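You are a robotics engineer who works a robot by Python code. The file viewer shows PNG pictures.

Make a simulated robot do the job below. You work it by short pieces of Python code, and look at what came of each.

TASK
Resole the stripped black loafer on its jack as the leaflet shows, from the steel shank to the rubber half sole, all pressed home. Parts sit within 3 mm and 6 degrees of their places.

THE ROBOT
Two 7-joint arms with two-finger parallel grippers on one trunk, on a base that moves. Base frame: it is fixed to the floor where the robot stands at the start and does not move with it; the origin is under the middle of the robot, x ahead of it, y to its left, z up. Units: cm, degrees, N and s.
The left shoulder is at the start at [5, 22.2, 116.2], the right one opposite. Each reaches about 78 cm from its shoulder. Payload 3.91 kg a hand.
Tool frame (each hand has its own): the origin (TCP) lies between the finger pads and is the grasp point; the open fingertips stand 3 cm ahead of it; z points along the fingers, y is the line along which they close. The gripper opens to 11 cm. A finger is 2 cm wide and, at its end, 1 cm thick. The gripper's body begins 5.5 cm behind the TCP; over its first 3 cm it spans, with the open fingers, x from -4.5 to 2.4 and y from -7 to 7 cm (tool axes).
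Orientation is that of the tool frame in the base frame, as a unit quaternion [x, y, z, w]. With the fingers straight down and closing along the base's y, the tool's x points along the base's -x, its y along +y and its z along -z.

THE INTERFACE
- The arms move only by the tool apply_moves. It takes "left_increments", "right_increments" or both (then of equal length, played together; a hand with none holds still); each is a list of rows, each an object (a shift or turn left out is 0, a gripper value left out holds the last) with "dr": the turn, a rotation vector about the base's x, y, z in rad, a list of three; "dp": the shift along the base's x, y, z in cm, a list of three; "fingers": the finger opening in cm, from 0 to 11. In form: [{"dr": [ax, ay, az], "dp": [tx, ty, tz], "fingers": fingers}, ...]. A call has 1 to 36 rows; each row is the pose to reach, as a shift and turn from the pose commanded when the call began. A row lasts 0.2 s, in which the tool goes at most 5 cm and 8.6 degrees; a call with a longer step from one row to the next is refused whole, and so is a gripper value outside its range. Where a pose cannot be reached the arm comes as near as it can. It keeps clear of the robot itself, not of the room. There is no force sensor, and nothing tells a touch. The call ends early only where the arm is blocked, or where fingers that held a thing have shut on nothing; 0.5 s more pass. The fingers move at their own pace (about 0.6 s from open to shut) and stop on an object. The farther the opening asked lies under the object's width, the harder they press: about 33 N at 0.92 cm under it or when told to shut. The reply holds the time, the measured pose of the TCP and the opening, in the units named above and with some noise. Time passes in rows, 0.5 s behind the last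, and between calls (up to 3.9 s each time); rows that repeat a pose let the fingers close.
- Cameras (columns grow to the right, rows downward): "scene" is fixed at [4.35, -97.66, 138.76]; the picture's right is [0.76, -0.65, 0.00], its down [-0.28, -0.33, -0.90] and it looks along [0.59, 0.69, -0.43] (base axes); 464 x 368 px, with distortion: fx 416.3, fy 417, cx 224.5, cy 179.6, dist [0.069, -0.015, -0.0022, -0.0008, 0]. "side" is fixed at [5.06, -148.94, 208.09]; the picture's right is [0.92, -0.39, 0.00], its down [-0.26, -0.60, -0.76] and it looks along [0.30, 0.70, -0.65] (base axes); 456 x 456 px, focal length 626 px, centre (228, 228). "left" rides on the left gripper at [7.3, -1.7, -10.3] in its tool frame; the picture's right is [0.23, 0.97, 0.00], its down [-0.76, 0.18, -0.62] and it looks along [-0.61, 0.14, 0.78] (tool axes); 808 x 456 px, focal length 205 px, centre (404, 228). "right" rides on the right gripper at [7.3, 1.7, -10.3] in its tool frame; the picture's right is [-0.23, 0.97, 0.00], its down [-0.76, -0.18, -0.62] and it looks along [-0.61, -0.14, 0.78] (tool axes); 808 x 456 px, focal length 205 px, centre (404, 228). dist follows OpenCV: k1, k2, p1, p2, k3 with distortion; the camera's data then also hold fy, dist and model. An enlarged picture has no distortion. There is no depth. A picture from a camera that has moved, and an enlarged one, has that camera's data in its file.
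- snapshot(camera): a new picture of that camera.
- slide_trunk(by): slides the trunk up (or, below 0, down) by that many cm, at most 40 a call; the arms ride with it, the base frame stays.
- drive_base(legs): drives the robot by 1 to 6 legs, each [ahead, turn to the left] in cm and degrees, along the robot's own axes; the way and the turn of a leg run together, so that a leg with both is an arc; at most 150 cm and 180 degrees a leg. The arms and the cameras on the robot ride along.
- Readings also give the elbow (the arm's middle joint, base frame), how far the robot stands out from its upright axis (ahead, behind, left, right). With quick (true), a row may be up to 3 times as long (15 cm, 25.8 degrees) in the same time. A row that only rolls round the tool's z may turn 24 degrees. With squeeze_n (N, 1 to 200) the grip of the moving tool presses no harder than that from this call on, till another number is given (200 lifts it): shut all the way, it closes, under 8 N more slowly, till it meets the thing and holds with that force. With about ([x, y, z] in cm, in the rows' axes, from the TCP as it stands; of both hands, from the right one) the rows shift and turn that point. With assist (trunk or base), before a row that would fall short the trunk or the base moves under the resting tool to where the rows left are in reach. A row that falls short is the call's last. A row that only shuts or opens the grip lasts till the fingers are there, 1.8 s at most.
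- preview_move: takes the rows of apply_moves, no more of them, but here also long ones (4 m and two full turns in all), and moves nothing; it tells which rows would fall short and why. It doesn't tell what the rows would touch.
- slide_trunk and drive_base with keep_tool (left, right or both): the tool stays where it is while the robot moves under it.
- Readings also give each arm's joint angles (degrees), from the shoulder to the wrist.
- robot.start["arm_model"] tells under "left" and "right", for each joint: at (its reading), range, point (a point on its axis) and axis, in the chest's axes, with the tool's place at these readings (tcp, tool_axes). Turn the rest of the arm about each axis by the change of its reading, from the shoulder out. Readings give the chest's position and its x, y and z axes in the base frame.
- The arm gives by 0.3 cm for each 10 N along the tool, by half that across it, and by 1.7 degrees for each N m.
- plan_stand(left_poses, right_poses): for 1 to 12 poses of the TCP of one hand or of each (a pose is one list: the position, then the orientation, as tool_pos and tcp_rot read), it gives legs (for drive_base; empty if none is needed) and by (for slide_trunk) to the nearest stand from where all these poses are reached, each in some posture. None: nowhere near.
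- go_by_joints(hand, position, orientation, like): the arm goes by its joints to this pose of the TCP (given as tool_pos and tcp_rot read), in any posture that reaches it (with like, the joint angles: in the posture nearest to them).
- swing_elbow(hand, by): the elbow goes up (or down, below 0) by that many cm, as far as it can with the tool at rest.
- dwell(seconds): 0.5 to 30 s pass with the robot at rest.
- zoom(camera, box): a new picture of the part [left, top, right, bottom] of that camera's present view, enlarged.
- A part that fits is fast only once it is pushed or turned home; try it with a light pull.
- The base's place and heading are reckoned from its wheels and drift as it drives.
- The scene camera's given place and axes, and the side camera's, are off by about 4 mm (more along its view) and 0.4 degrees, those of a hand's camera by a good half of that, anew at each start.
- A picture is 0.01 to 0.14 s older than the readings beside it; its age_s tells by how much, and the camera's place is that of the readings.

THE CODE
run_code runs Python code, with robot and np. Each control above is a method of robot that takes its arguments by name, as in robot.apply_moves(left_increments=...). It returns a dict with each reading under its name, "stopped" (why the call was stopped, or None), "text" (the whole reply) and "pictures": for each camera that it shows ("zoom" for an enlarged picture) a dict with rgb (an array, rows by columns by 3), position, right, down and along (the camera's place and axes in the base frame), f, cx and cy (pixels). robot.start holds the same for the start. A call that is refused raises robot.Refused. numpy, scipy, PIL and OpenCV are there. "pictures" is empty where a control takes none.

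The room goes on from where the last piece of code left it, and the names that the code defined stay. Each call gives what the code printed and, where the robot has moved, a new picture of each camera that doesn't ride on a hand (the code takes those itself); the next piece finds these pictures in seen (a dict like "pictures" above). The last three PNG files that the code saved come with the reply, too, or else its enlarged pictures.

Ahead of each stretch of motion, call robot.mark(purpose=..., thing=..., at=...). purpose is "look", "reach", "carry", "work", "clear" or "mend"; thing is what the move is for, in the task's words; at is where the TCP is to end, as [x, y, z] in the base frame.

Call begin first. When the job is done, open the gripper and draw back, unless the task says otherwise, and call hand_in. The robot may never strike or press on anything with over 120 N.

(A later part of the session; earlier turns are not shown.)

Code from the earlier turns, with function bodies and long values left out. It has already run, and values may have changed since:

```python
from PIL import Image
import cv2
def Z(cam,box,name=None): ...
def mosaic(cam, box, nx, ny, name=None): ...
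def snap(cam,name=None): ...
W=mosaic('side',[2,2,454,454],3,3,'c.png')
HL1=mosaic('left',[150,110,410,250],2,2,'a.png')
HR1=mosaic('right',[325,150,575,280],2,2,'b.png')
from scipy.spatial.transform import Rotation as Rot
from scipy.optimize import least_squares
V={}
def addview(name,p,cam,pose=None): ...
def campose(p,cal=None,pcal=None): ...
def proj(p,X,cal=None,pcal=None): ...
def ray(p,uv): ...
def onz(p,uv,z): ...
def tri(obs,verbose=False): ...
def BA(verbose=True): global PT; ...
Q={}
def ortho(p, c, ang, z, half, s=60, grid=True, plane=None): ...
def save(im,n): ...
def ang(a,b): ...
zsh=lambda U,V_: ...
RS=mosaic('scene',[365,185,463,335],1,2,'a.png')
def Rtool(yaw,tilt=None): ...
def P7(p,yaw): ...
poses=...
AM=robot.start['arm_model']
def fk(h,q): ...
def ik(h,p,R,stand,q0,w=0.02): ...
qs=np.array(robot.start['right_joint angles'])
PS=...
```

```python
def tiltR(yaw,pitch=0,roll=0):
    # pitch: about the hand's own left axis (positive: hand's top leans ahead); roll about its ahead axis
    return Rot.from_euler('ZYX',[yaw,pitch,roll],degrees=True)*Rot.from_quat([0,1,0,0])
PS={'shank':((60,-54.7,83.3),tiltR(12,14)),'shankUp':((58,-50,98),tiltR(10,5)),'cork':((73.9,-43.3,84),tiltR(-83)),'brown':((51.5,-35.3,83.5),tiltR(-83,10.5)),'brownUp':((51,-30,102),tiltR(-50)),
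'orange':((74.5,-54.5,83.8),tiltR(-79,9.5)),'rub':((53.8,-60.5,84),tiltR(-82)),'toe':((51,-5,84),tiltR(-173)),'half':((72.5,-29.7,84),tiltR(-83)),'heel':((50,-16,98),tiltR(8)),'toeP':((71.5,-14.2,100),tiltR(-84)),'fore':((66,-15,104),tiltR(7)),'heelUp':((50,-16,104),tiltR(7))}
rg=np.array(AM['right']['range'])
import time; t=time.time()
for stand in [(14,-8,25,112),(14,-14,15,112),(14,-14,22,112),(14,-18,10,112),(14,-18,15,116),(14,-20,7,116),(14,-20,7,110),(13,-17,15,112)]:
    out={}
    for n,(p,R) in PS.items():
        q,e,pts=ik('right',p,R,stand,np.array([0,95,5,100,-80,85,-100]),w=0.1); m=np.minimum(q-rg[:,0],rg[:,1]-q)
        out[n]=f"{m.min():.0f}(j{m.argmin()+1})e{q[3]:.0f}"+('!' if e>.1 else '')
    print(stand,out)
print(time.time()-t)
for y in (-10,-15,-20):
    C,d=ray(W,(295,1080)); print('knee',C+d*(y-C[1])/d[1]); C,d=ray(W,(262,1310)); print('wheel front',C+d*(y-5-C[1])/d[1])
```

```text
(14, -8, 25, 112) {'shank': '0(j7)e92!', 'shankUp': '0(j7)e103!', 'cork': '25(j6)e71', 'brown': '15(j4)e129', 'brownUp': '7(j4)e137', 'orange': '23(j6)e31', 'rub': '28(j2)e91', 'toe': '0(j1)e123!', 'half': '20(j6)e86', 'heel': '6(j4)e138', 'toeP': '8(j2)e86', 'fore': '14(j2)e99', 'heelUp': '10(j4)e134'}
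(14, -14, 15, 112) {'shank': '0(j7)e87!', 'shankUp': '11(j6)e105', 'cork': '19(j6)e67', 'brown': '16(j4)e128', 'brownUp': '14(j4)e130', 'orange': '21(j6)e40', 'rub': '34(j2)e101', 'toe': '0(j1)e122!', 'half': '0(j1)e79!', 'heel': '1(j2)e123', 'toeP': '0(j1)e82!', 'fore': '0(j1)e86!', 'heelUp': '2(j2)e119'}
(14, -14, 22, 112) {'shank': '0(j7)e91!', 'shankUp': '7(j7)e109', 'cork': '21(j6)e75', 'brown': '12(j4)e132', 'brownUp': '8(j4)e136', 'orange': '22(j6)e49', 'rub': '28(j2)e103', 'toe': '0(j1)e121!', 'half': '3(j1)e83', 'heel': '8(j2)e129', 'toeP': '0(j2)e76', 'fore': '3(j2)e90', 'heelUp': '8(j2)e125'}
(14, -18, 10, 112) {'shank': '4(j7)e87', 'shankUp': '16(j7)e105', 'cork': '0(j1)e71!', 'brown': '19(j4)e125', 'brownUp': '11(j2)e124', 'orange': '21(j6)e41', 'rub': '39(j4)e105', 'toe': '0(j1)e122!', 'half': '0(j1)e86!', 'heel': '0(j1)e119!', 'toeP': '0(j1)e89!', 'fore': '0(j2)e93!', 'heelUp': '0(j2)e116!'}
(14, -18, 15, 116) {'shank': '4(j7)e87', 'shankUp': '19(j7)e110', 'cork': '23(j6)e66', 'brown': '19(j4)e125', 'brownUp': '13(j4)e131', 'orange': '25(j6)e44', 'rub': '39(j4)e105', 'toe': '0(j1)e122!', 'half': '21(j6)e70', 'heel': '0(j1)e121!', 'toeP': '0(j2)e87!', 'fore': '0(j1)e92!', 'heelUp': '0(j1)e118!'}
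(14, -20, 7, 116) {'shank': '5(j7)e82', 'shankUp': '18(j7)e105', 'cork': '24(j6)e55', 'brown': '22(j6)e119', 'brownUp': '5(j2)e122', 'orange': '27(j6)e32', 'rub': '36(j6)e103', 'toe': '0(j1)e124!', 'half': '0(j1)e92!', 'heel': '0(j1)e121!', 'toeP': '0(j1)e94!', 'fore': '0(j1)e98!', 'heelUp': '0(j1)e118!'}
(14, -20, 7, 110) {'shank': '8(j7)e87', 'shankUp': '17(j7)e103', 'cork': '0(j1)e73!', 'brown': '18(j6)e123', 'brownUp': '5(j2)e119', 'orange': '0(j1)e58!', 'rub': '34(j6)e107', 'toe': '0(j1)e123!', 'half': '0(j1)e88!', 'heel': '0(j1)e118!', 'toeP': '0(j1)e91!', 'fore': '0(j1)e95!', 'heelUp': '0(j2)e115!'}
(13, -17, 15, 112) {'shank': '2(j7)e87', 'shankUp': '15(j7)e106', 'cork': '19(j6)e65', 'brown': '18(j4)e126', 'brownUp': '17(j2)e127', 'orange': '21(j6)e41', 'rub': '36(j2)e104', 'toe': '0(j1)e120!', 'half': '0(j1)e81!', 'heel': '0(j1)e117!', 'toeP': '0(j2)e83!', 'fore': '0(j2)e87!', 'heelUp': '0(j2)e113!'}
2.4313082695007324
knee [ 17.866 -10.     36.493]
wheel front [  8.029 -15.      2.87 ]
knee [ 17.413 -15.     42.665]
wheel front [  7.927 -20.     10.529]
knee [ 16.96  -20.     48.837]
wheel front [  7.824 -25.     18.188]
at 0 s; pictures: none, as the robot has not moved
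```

```python
for stand in [(14,-14,15,112),(15,-18,10,112),(14,-20,7,116),(15,-20,7,110),(15,-22,7,112),(13,-22,15,112),(15,-24,10,112)]:
    print(stand)
    for n,(p,R) in PS.items():
        q,e,pts=ik('right',p,R,stand,np.array([75,45,-70,100,-90,90,-100]),w=0.1); m=np.minimum(q-rg[:,0],rg[:,1]-q)
        print('  ',n,q.round(0),f"{m.min():.0f}(j{m.argmin()+1})"+('!' if e>.1 else ''),pts[3].round(0))
```

```text
(14, -14, 15, 112)
   shank [  69.   82.  -86.   87.  -90.   87. -172.] 0(j7)! [ 38. -61. 110.]
   shankUp [  77.   90.  -68.  105.  -86.  104. -159.] 11(j6) [ 34. -62. 112.]
   cork [ 71.  58. -78.  67. -98.  83. -73.] 32(j6) [ 47. -53. 107.]
   brown [ 60.  85. -81. 128. -98.  67. -40.] 16(j4) [ 36. -62. 110.]
   brownUp [103.  69. -83. 130. -74. 101. -52.] 14(j4) [ 43. -57. 115.]
   orange [  70.   58.  -73.   40.  -87.   85. -107.] 30(j6) [ 47. -53. 107.]
   rub [ 65. 104. -88. 101. -88.  67. -87.] 43(j2) [ 27. -64. 114.]
   toe [  70.   17.  -84.  101. -109.   93.   90.] 22(j6) [ 53. -34. 102.]
   half [  74.   46.  -81.   75. -100.   85.  -54.] 30(j6) [ 50. -48. 106.]
   heel [ 97.  39. -87. 123. -81.  93. -89.] 21(j4) [ 52. -45. 115.]
   toeP [ 98.  24. -90.  65. -85.  96. -40.] 19(j6) [ 54. -37. 116.]
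   fore [ 104.   31.  -91.   82.  -79.   98. -120.] 17(j6) [ 53. -40. 118.]
   heelUp [107.  39. -86. 119. -71.  96. -90.] 19(j6) [ 52. -45. 119.]
(15, -18, 10, 112)
   shank [  70.   73.  -84.   89.  -92.   90. -165.] 7(j7) [ 39. -65. 109.]
   shankUp [  89.   79.  -79.  108.  -85.  104. -150.] 11(j6) [ 36. -66. 112.]
   cork [ 74.  47. -80.  67. -99.  84. -68.] 31(j6) [ 48. -56. 106.]
   brown [  58.   70.  -76.  127. -103.   74.  -32.] 17(j4) [ 39. -64. 106.]
   brownUp [105.  54. -87. 126. -74.  97. -46.] 18(j4) [ 46. -58. 117.]
   orange [ 72.  52. -75.  47. -89.  84. -98.] 31(j6) [ 46. -58. 106.]
   rub [ 64.  96. -83. 107. -93.  70. -77.] 37(j4) [ 28. -69. 113.]
   toe [  71.    3.  -86.   89. -109.   92.   88.] 23(j6) [ 52. -34. 102.]
   half [  76.   33.  -83.   69. -101.   85.  -51.] 30(j6) [ 51. -49. 106.]
   heel [ 97.  25. -88. 114. -82.  92. -88.] 23(j6) [ 53. -45. 116.]
   toeP [ 98.   9. -89.  53. -85.  96. -42.] 19(j6) [ 53. -36. 116.]
   fore [ 103.   16.  -90.   72.  -79.   98. -121.] 17(j6) [ 53. -40. 119.]
   heelUp [107.  24. -86. 111. -72.  95. -89.] 20(j6) [ 52. -45. 120.]
(14, -20, 7, 116)
   shank [  69.   62.  -87.   82.  -94.   87. -165.] 7(j7) [ 39. -65. 110.]
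   shankUp [  85.   71.  -83.  105.  -88.   98. -148.] 17(j6) [ 37. -67. 115.]
   cork [  72.   35.  -81.   55. -101.   80.  -71.] 35(j6) [ 48. -54. 108.]
   brown [  54.   59.  -76.  119. -109.   74.  -32.] 25(j4) [ 39. -64. 106.]
   brownUp [ 97.  45. -88. 122. -82.  94. -46.] 21(j6) [ 46. -58. 119.]
   orange [  71.   38.  -75.   32.  -91.   81. -103.] 30(j4) [ 47. -55. 108.]
   rub [ 59.  86. -82. 103. -98.  68. -72.] 41(j4) [ 29. -70. 114.]
   toe [  65.   -5.  -85.   76. -116.   90.   80.] 18(j2) [ 48. -34. 104.]
   half [  73.   21.  -83.   55. -104.   81.  -56.] 34(j6) [ 50. -47. 108.]
   heel [ 91.  17. -90. 107. -88.  90. -91.] 25(j6) [ 51. -45. 117.]
   toeP [ 92.  -4. -87.  37. -91.  94. -49.] 19(j2) [ 51. -34. 117.]
   fore [  98.    7.  -89.   63.  -84.   95. -124.] 20(j6) [ 51. -40. 120.]
   heelUp [100.  17. -88. 105. -79.  93. -91.] 22(j6) [ 51. -45. 121.]
(15, -20, 7, 110)
   shank [  76.   67.  -87.   90.  -91.   94. -162.] 10(j7) [ 39. -66. 107.]
   shankUp [  98.   71.  -86.  106.  -82.  104. -147.] 11(j6) [ 37. -67. 112.]
   cork [ 78.  40. -82.  64. -98.  86. -66.] 29(j6) [ 48. -56. 105.]
   brown [  63.   62.  -76.  125. -101.   80.  -28.] 19(j4) [ 40. -65. 103.]
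   brownUp [109.  45. -88. 121. -71.  96. -46.] 19(j6) [ 46. -58. 117.]
   orange [ 76.  46. -76.  47. -90.  86. -95.] 29(j6) [ 46. -59. 105.]
   rub [ 65.  91. -79. 109. -94.  77. -72.] 35(j4) [ 28. -71. 110.]
   toe [  76.   -4.  -88.   82. -105.   91.   86.] 19(j2) [ 51. -34. 103.]
   half [ 79.  25. -84.  64. -99.  87. -51.] 28(j6) [ 51. -49. 105.]
   heel [100.  17. -87. 107. -79.  93. -90.] 22(j6) [ 52. -45. 115.]
   toeP [ 99.  -3. -89.  38. -85.  98. -47.] 17(j6) [ 51. -34. 115.]
   fore [ 106.    7.  -90.   61.  -77.   99. -124.] 16(j6) [ 51. -39. 118.]
   heelUp [109.  17. -86. 103. -70.  95. -92.] 20(j6) [ 51. -45. 120.]
(15, -22, 7, 112)
   shank [  73.   64.  -87.   90.  -92.   91. -159.] 13(j7) [ 40. -67. 108.]
   shankUp [  94.   69.  -85.  108.  -83.  102. -144.] 13(j6) [ 38. -69. 113.]
   cork [  76.   37.  -82.   63. -100.   84.  -65.] 31(j6) [ 49. -57. 106.]
   brown [  60.   57.  -76.  124. -105.   79.  -26.] 20(j4) [ 41. -65. 104.]
   brownUp [105.  41. -88. 120. -74.  94. -43.] 21(j6) [ 48. -59. 118.]
   orange [ 73.  45. -76.  48. -91.  84. -93.] 31(j6) [ 47. -60. 106.]
   rub [ 63.  89. -80. 111. -97.  74. -68.] 33(j4) [ 29. -73. 111.]
   toe [  72.   -8.  -87.   76. -108.   91.   84.] 15(j2) [ 50. -34. 103.]
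   half [  77.   22.  -84.   61. -101.   85.  -51.] 30(j6) [ 51. -49. 106.]
   heel [ 97.  13. -88. 104. -82.  92. -90.] 23(j6) [ 52. -45. 116.]
   toeP [ 97.  -8. -87.  33. -88.  97. -48.] 15(j2) [ 51. -34. 116.]
   fore [ 103.    3.  -89.   59.  -80.   98. -124.] 17(j6) [ 51. -40. 119.]
   heelUp [106.  13. -86. 101. -73.  94. -91.] 21(j6) [ 51. -45. 120.]
(13, -22, 15, 112)
   shank [  68.   75.  -83.   91.  -91.   90. -160.] 12(j7) [ 40. -67. 109.]
   shankUp [  88.   80.  -78.  109.  -84.  103. -145.] 12(j6) [ 38. -68. 112.]
   cork [ 74.  48. -80.  67. -99.  84. -64.] 31(j6) [ 49. -57. 106.]
   brown [  58.   68.  -76.  126. -104.   75.  -26.] 18(j4) [ 41. -65. 106.]
   brownUp [105.  52. -88. 123. -75.  96. -42.] 19(j6) [ 48. -58. 117.]
   orange [ 71.  56. -74.  51. -89.  83. -93.] 32(j6) [ 47. -60. 106.]
   rub [ 64.  99. -85. 111. -94.  69. -70.] 33(j4) [ 29. -71. 113.]
   toe [  72.    2.  -85.   81. -108.   91.   86.] 24(j6) [ 51. -34. 103.]
   half [  76.   33.  -82.   66. -101.   85.  -49.] 30(j6) [ 52. -50. 106.]
   heel [ 97.  24. -88. 108. -82.  92. -88.] 23(j6) [ 53. -45. 116.]
   toeP [ 97.   6. -89.  43. -87.  96. -44.] 19(j6) [ 52. -36. 116.]
   fore [ 103.   15.  -90.   65.  -80.   98. -121.] 17(j6) [ 53. -40. 119.]
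   heelUp [106.  23. -87. 105. -73.  95. -89.] 20(j6) [ 52. -45. 120.]
(15, -24, 10, 112)
   shank [  72.   67.  -86.   94.  -92.   91. -155.] 17(j7) [ 41. -69. 108.]
   shankUp [  93.   71.  -84.  111.  -83.  102. -140.] 13(j6) [ 40. -70. 113.]
   cork [  75.   41.  -81.   67. -100.   85.  -61.] 30(j6) [ 50. -59. 106.]
   brown [  59.   58.  -76.  125. -107.   79.  -22.] 19(j4) [ 43. -66. 103.]
   brownUp [105.  41. -88. 121. -74.  94. -39.] 21(j6) [ 50. -59. 118.]
   orange [ 72.  50. -75.  56. -90.  83. -88.] 32(j6) [ 47. -63. 106.]
   rub [ 63.  92. -82. 115. -97.  73. -64.] 29(j4) [ 30. -74. 112.]
   toe [  73.   -9.  -87.   74. -108.   91.   85.] 14(j2) [ 50. -34. 103.]
   half [  77.   24.  -84.   64. -101.   85.  -47.] 30(j6) [ 52. -50. 106.]
   heel [ 97.  13. -88. 103. -82.  92. -87.] 23(j6) [ 53. -45. 116.]
   toeP [ 97.  -6. -87.  34. -88.  97. -46.] 17(j2) [ 52. -35. 116.]
   fore [ 103.    4.  -89.   59.  -80.   98. -121.] 17(j6) [ 52. -40. 119.]
   heelUp [106.  13. -86. 100. -73.  94. -88.] 21(j6) [ 52. -45. 120.]
at 0 s; pictures: none, as the robot has not moved
```

```python
for i in range(4):
    r=robot.snapshot(camera='right'); p=r['pictures']['right']; print(p['position'],p['along'],p['right'])
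print(r['text'])
stand=(15.5,-22,13,116.2)
for n,(p,R) in PS.items():
    q,e,pts=ik('right',p,R,stand,np.array([75,45,-70,100,-90,90,-100]),w=0.1); m=np.minimum(q-rg[:,0],rg[:,1]-q)
    print('  ',n,q.round(0),f"{m.min():.0f}(j{m.argmin()+1})"+('!' if e>.1 else ''),pts[3].round(0))
F1=mosaic('scene',[40,60,130,170],1,2,'a.png'); addview('F1',F1,'scene')
F2=mosaic('side',[85,70,160,245],1,3,'b.png'); addview('F2',F2,'side')
F3=mosaic('right',[215,150,625,345],3,3); addview('F3',F3,'right','r0'); save(cv2.resize(F3['rgb'],None,fx=.6,fy=.6),'c.png')
print(F3['f'],F3['cx'],F3['cy'])
```

```text
[ 21.53 -34.9  128.29] [ 0.607 -0.143 -0.782] [ 0.226  0.974 -0.002]
[ 21.53 -34.9  128.29] [ 0.607 -0.143 -0.782] [ 0.226  0.974 -0.002]
[ 21.53 -34.9  128.29] [ 0.607 -0.143 -0.782] [ 0.226  0.974 -0.002]
[ 21.53 -34.9  128.29] [ 0.607 -0.143 -0.782] [ 0.226  0.974 -0.002]
taken
   shank [  63.   73.  -84.   93.  -94.   84. -159.] 13(j7) [ 41. -67. 112.]
   shankUp [  79.   81.  -77.  115.  -88.   97. -143.] 18(j6) [ 38. -69. 115.]
   cork [  68.   47.  -79.   70. -102.   80.  -62.] 35(j6) [ 50. -58. 108.]
   brown [  50.   65.  -76.  126. -112.   72.  -24.] 18(j4) [ 42. -65. 107.]
   brownUp [ 97.  50. -87. 129. -81.  94. -38.] 15(j4) [ 50. -59. 119.]
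   orange [ 65.  55. -74.  55. -89.  78. -91.] 37(j6) [ 47. -61. 109.]
   rub [ 59.  96. -88. 112. -99.  62. -67.] 32(j4) [ 31. -72. 117.]
   toe [  64.   -1.  -85.   80. -117.   91.   86.] 22(j2) [ 51. -34. 103.]
   half [  70.   31.  -82.   69. -105.   82.  -47.] 33(j6) [ 53. -50. 108.]
   heel [ 91.  20. -90. 112. -89.  90. -84.] 25(j6) [ 55. -44. 117.]
   toeP [ 92.   7. -88.  53. -90.  93. -37.] 22(j6) [ 55. -38. 117.]
   fore [  98.   15.  -89.   73.  -84.   95. -116.] 20(j6) [ 55. -42. 120.]
   heelUp [100.  20. -87. 110. -79.  92. -84.] 23(j6) [ 55. -44. 121.]
1193.1 1107.5426318879477 493.4308563281054
at 0 s; pictures: a.png, b.png, c.png
```

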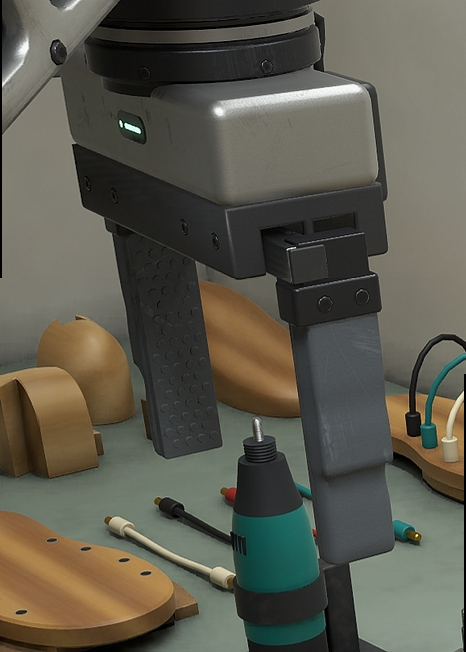

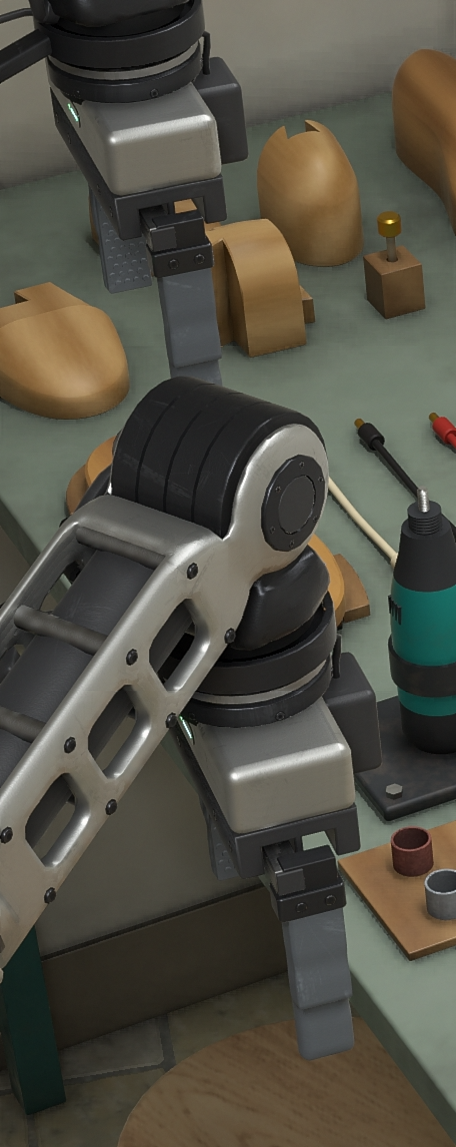

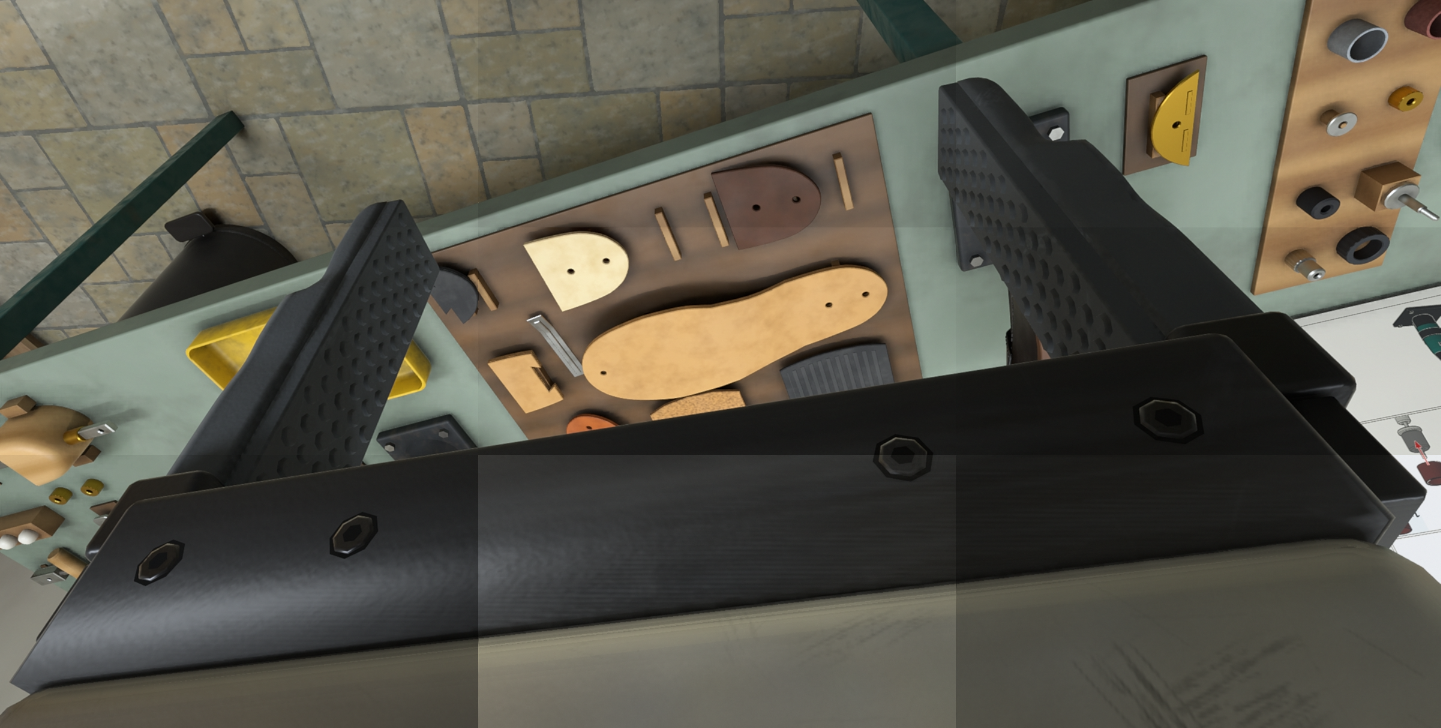

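```python
B=Rot.from_euler('z',13,degrees=True)
pw=np.array([58,-51,106.]); pr=B.inv().apply(pw-[15.5,-22,0]); Rr=B.inv()*tiltR(10,0)
q,e,pts=ik('right',pr,Rr,(0,0,0,116.2),np.array([85,65,-80,100,-90,90,-140]),w=0.1); print(pr,q,e,pts[3])
for s in np.linspace(0,1,7):
    a,b,c=fk('right',qs+(q-qs)*s); print(a+[0,0,116.2],b[:,2],c[3]+[0,0,116.2])
qlike=q
def mount(p,pos,quat):
    R=Rot.from_quat(quat); campose(p)
    return R.inv().apply(np.array(p['position'])-pos), R.inv().as_matrix()@p['R0']
print(mount(HR1,robot.start['right_tool_pos'],robot.start['right_tcp_rot']))
print(mount(HL1,robot.start['left_tool_pos'],robot.start['left_tcp_rot']))
print(repr(robot.start['right_tcp_rot']),list(robot.start['right_tcp_rot']),list(HR1['position']),list(HR1['along']))
```

```text
[ 34.887 -37.817 106.   ] [  99.773   82.735  -82.868  115.034  -81.568  104.669 -143.534] 0.004345349004498144 [ 10.614 -51.49  117.423]
[ 28.9   -36.493 117.869] [-0.001 -0.    -1.   ] [  6.724 -50.656 125.039]
[ 28.856 -38.896 115.731] [ 0.01   0.037 -0.999] [  5.077 -51.294 122.867]
[ 29.293 -40.145 113.19 ] [ 0.015  0.078 -0.997] [  4.611 -51.737 120.479]
[ 30.302 -40.269 110.651] [ 0.013  0.106 -0.994] [  5.26  -51.967 118.384]
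[ 31.745 -39.566 108.486] [ 0.006  0.108 -0.994] [  6.762 -51.985 117.014]
[ 33.36  -38.545 106.911] [-0.     0.074 -0.997] [  8.709 -51.813 116.66 ]
[ 34.888 -37.816 105.997] [ 0.  0. -1.] [ 10.614 -51.49  117.423]
(array([  7.42 ,   1.569, -10.483]), array([[-0.226, -0.762, -0.607],
       [ 0.974, -0.177, -0.141],
       [ 0.   , -0.623,  0.782]]))
(array([  7.264,  -1.855, -10.345]), array([[ 0.228, -0.761, -0.608],
       [ 0.974,  0.18 ,  0.14 ],
       [ 0.003, -0.624,  0.782]]))
[0.0, 1.0, -0.001, 0.0] [0.0, 1.0, -0.001, 0.0] [np.float64(21.53), np.float64(-34.9), np.float64(128.29)] [np.float64(0.6071), np.float64(-0.1426), np.float64(-0.7818)]
at 0 s; pictures: none, as the robot has not moved
```

```python
ST=dict(robot.start); LOG=[]
def upd(r,show=True):
    ST.update({k:v for k,v in r.items() if k!='pictures'}); LOG.append({k:v for k,v in r.items() if k!='pictures'})
    if show: print({k:r.get(k) for k in ['stopped','clock','right_tool_pos','right_tcp_rot','right_width','right_joint angles','right_elbow','chest position']})
    return r
robot.mark(purpose='reach',thing='steel shank',at=[58,-51,106])
r=upd(robot.go_by_joints(hand='right',position=[float(v) for v in pr],orientation=[float(v) for v in Rr.as_quat()],like=[float(v) for v in qlike]))
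print(r['text'])
HR2=mosaic('right',[150,60,660,300],4,3); addview('HR2',HR2,'right','r0b'); HR2['st']=dict(ST)
print(mount(HR2,ST['right_tool_pos'],ST['right_tcp_rot']))
if r['stopped'] is None:
    r=upd(robot.drive_base(legs=[[0,-55],[27,0],[0,68]])); print(r['text'])
    p=snap('right','a.png'); print(mount(p|{'cam':'right'},ST['right_tool_pos'],ST['right_tcp_rot']))
    p=snap('left','b.png'); print(mount(p|{'cam':'left'},ST['left_tool_pos'],ST['left_tcp_rot']))
```

```text
{'stopped': None, 'clock': 3.7, 'right_tool_pos': [34.86, -37.9, 106.11], 'right_tcp_rot': [0.025, 1.0, -0.001, 0.0], 'right_width': 10.99, 'right_joint angles': [96.0, 82.6, -78.8, 115.1, -82.0, 105.2, -143.5], 'right_elbow': [11.1, -51.78, 117.1], 'chest position': [0.05, -0.03, 116.21]}
clock: 3.7
left_tool_pos: [33.83, -4.2, 126.76]
left_tcp_rot: [-0.001, 1.0, 0.0, -0.001]
left_width: 10.99
left_joint angles: [132.8, 3.7, -86.0, 74.3, -49.2, 105.9, -101.8]
left_elbow: [26.98, 22.12, 136.81]
right_tool_pos: [34.86, -37.9, 106.11]
right_tcp_rot: [0.025, 1.0, -0.001, 0.0]
right_width: 10.99
right_joint angles: [96.0, 82.6, -78.8, 115.1, -82.0, 105.2, -143.5]
right_elbow: [11.1, -51.78, 117.1]
trunk travel left (down, up): [-40.4, 7.8]
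robot x, y, heading: [-0.12, 0.39, -0.0]
stands out: [39.6, 29.3, 29.3, 57.7]
chest position: [0.05, -0.03, 116.21]
chest axes: [[1.0, 0.0, 0.0], [0.0, 1.0, -0.0001], [0.0, 0.0001, 1.0]]
(array([  7.101,   1.627, -10.364]), array([[-0.227, -0.761, -0.608],
       [ 0.974, -0.177, -0.141],
       [ 0.   , -0.624,  0.781]]))
{'stopped': None, 'clock': 11.0, 'right_tool_pos': [58.67, -50.85, 105.93], 'right_tcp_rot': [-0.089, 0.996, 0.0, 0.001], 'right_width': 10.99, 'right_joint angles': [95.6, 82.7, -78.5, 115.2, -82.0, 105.1, -143.5], 'right_elbow': [38.14, -69.78, 117.02], 'chest position': [16.25, -21.88, 116.22]}
clock: 11.0
left_tool_pos: [50.26, -18.55, 126.81]
left_tcp_rot: [-0.114, 0.993, -0.001, 0.0]
left_width: 10.99
left_joint angles: [132.7, 3.8, -86.0, 74.4, -49.3, 105.8, -101.7]
left_elbow: [37.4, 5.79, 136.51]
right_tool_pos: [58.67, -50.85, 105.93]
right_tcp_rot: [-0.089, 0.996, 0.0, 0.001]
right_width: 10.99
right_joint angles: [95.6, 82.7, -78.5, 115.2, -82.0, 105.1, -143.5]
right_elbow: [38.14, -69.78, 117.02]
trunk travel left (down, up): [-40.5, 7.8]
robot x, y, heading: [16.54, -21.8, 13.1]
stands out: [39.6, 29.3, 29.3, 57.7]
chest position: [16.25, -21.88, 116.22]
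chest axes: [[0.9744, 0.2249, 0.0001], [-0.2249, 0.9744, 0.0001], [-0.0001, -0.0002, 1.0]]
(array([  7.204,   1.574, -10.525]), array([[-0.229, -0.762, -0.606],
       [ 0.973, -0.179, -0.143],
       [ 0.001, -0.623,  0.782]]))
(array([  7.401,  -1.636, -10.235]), array([[ 0.228, -0.761, -0.607],
       [ 0.974,  0.178,  0.142],
       [ 0.001, -0.623,  0.782]]))
at 11 s; pictures: scene, side, a.png, b.png
```

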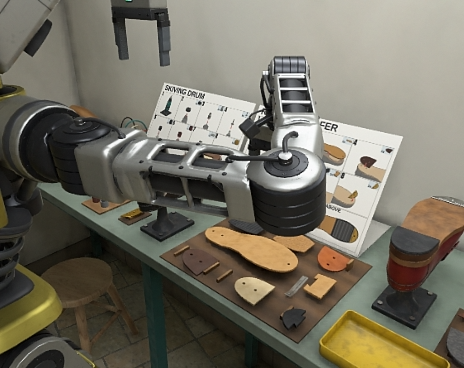

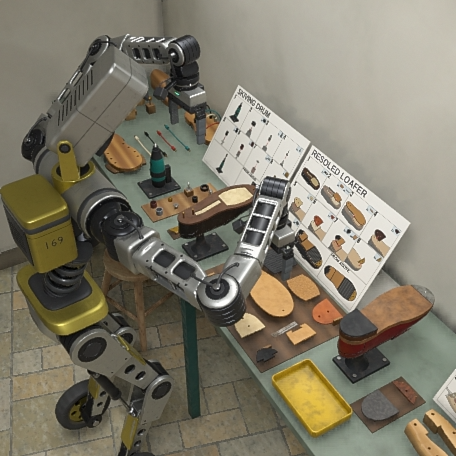

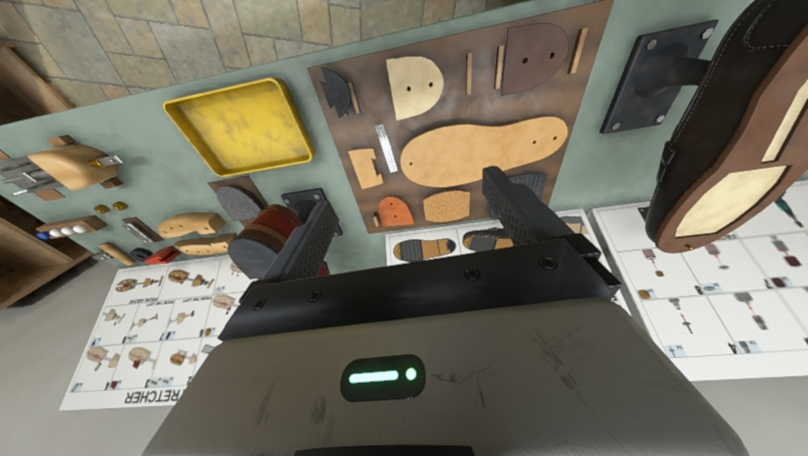

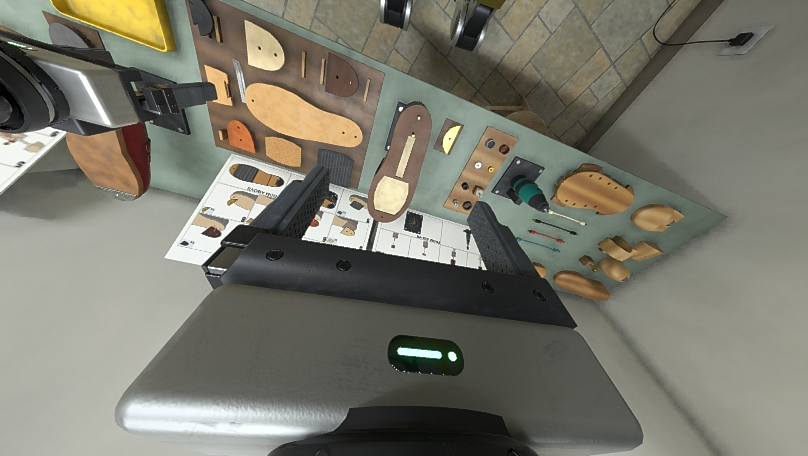

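```python
def orth(M):
    u,s,vt=np.linalg.svd(np.array(M,float)); return u@vt
MNT={'right':(np.array([7.3,1.7,-10.3]),orth([[-0.2275,-0.7615,-0.607],[0.9738,-0.178,-0.142],[0,-0.6233,0.782]])),
     'left':(np.array([7.3,-1.7,-10.3]),orth([[0.2275,-0.7615,-0.607],[0.9738,0.178,0.142],[0,-0.6233,0.782]]))}
def rebase(p,h,st):
    p.setdefault('given',np.array(p['position'])); p['st']={k:v for k,v in st.items() if k not in('pictures','arm_model')}
    Rc=orth(np.array([p['right'],p['down'],p['along']]).T)
    Rt=Rot.from_matrix(np.array([Rot.from_quat(st[h+'_tcp_rot']).as_matrix(),Rc@MNT[h][1].T])).mean()
    p['tp']=np.array(st[h+'_tool_pos']); p['tR']=Rt
    p['position']=p['tp']+Rt.apply(MNT[h][0]); p['R0']=Rt.as_matrix()@MNT[h][1]
rebase(HR1,'right',robot.start); rebase(F3,'right',robot.start); rebase(HL1,'left',robot.start); rebase(HR2,'right',HR2['st'])
def hview(name,h,box,nx,ny,png=None):
    p=mosaic(h,box,nx,ny,png); addview(name,p,h,h[0]+str(ST['clock'])); rebase(p,h,ST); p['post']=True; return p
HR3=hview('HR3','right',[300,2,620,240],3,3,'a.png')
HL3=hview('HL3','left',[335,90,475,230],1,2,'b.png')
HL3m=hview('HL3m','left',[185,2,390,190],2,3,'c.png')
HR3s=hview('HR3s','right',[595,2,806,260],2,3)
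print([V[v]['rgb'].shape for v in ('HR3','HL3','HL3m','HR3s')])
```

```text
[(1346, 2005, 3), (854, 808, 3), (1341, 1532, 3), (1347, 1234, 3)]
at 11 s; pictures: b.png, c.png
```

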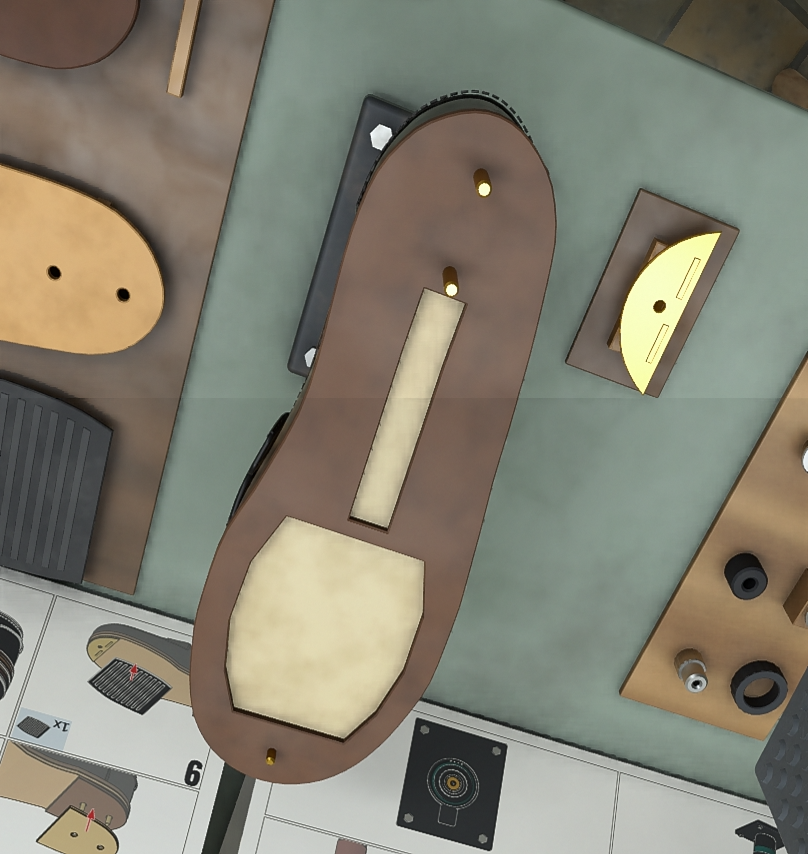

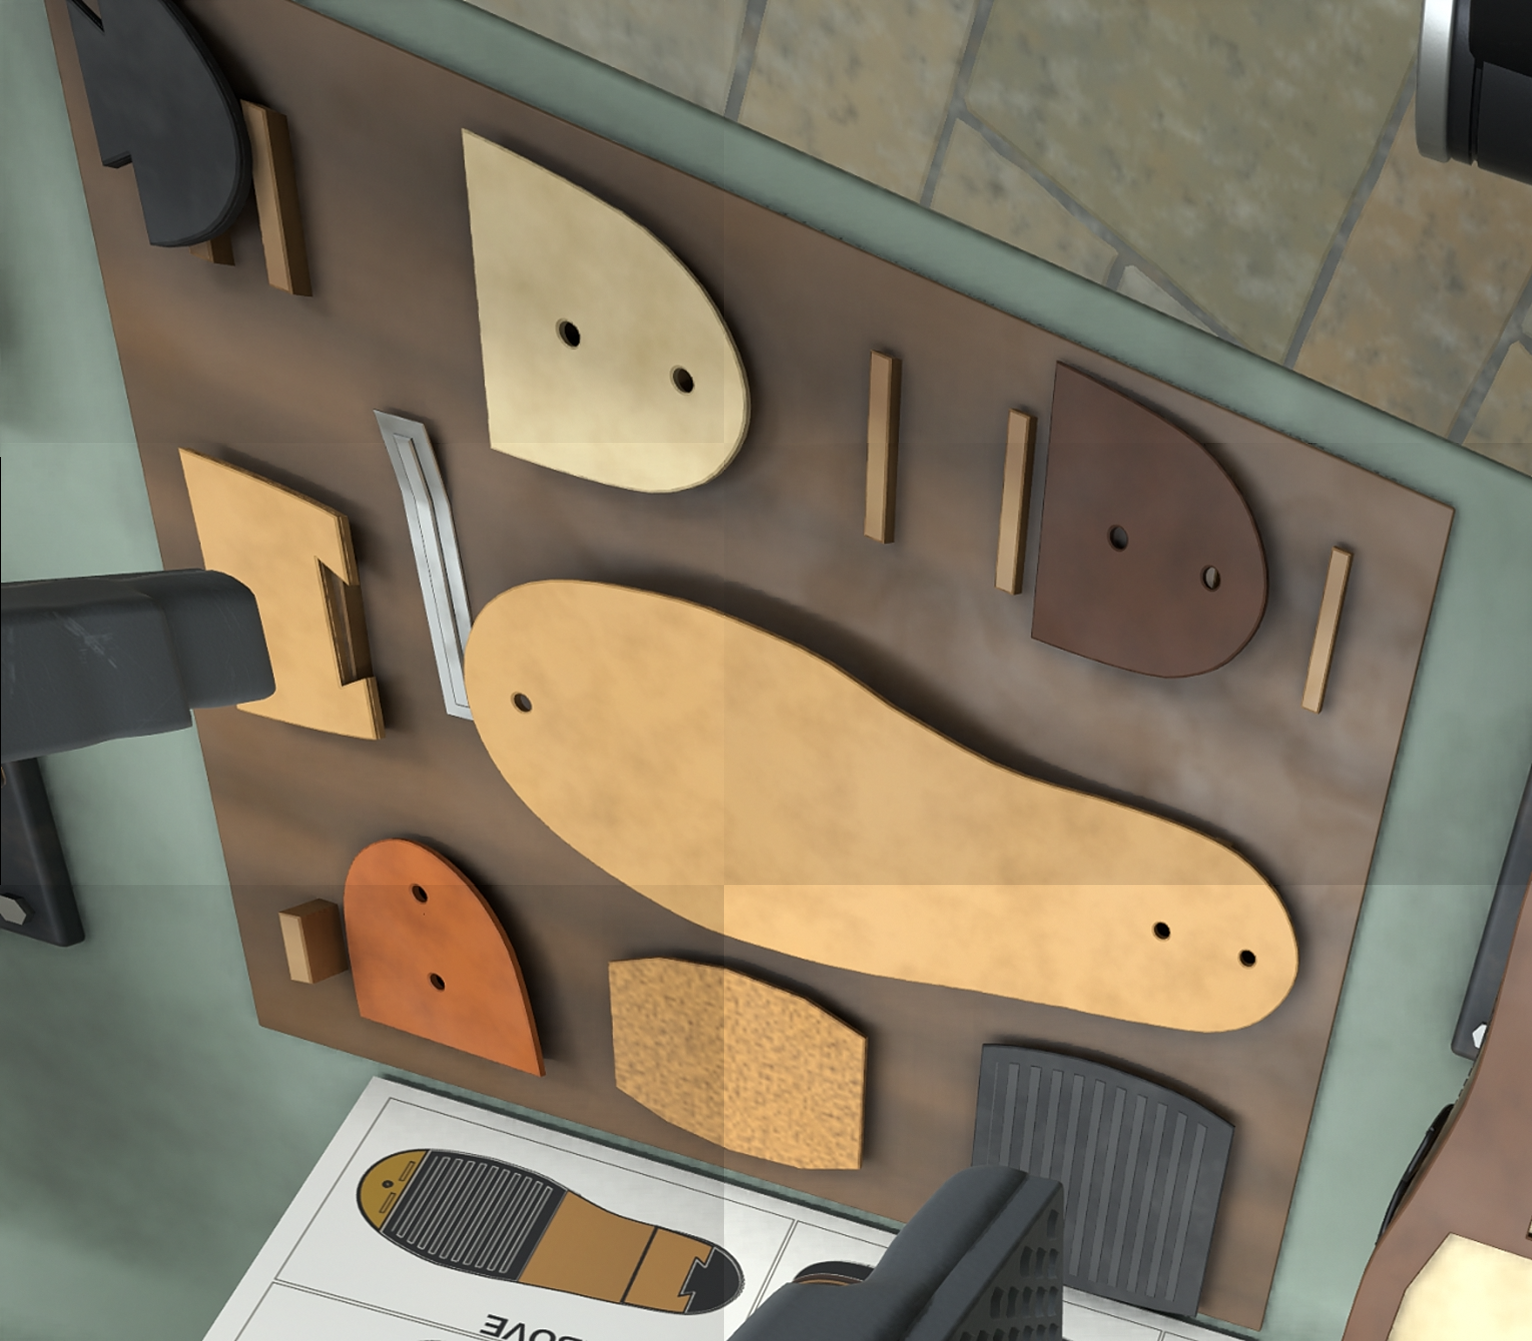

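View /workdir/runs/start0/a.png

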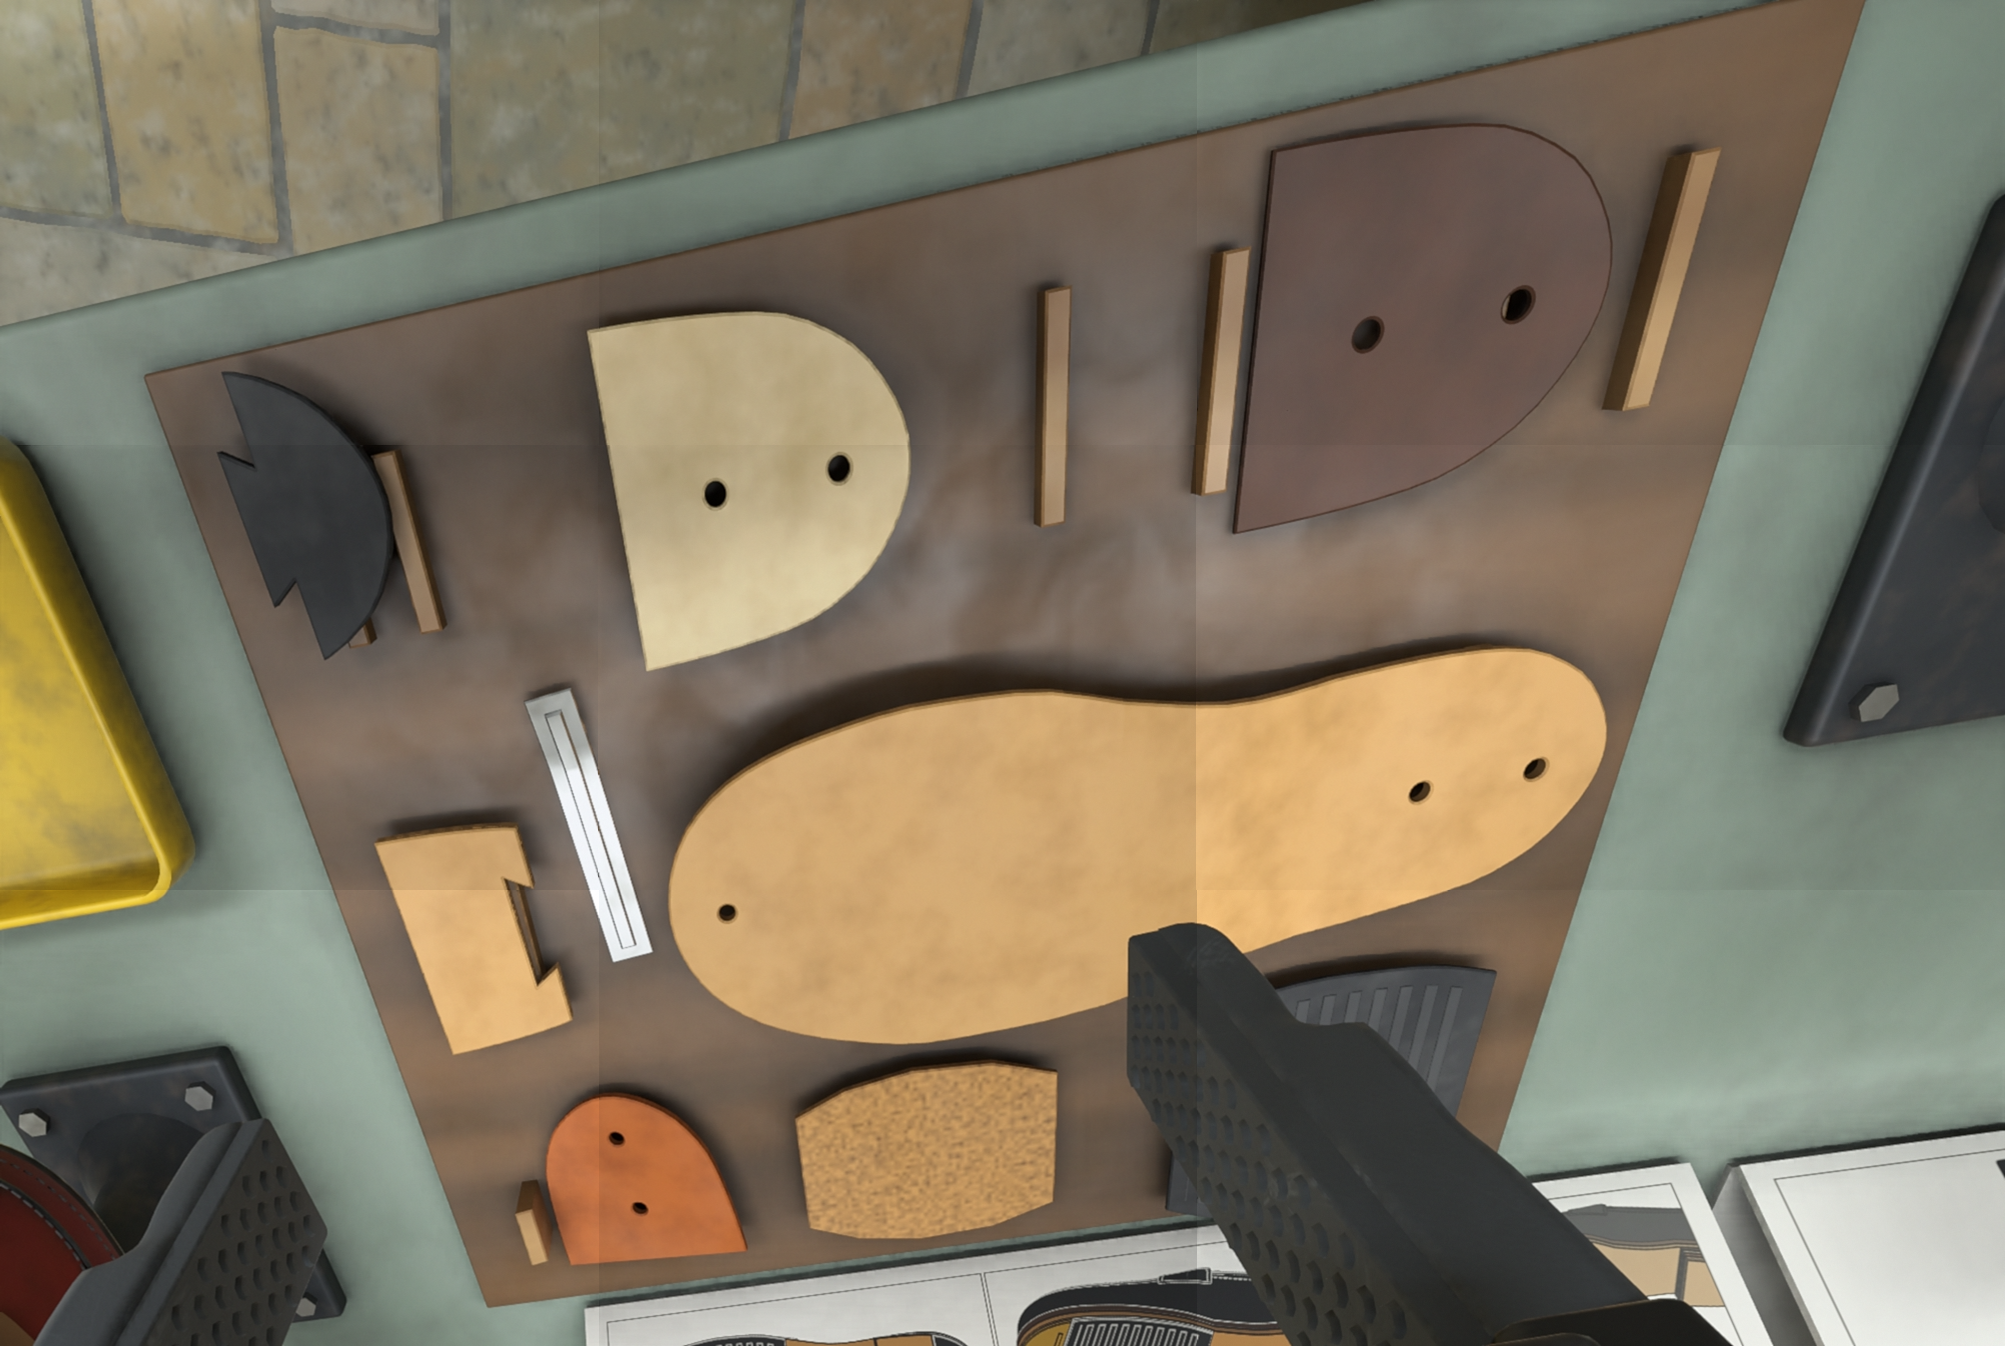

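```python
save(HR3s['rgb'],'d.png')
uv=proj(HR2,[PT[k] for k in ('matFR','matFL','tp','p1','s3')]); print(uv,HR2['rgb'].shape)
x0=int(uv[:,0].min()-60)//100*100; y0=max(0,int(uv[:,1].min()-100)//100*100); print(x0,y0)
save(HR2['rgb'][y0:y0+900,x0:x0+1700],'e.png')
```

```text
[[ 955.579  958.271]
 [1919.154  605.015]
 [2607.196  596.271]
 [2595.054  901.716]
 [1372.592 1156.771]] (1345, 2935, 3)
800 400
at 11 s; pictures: d.png, e.png
```

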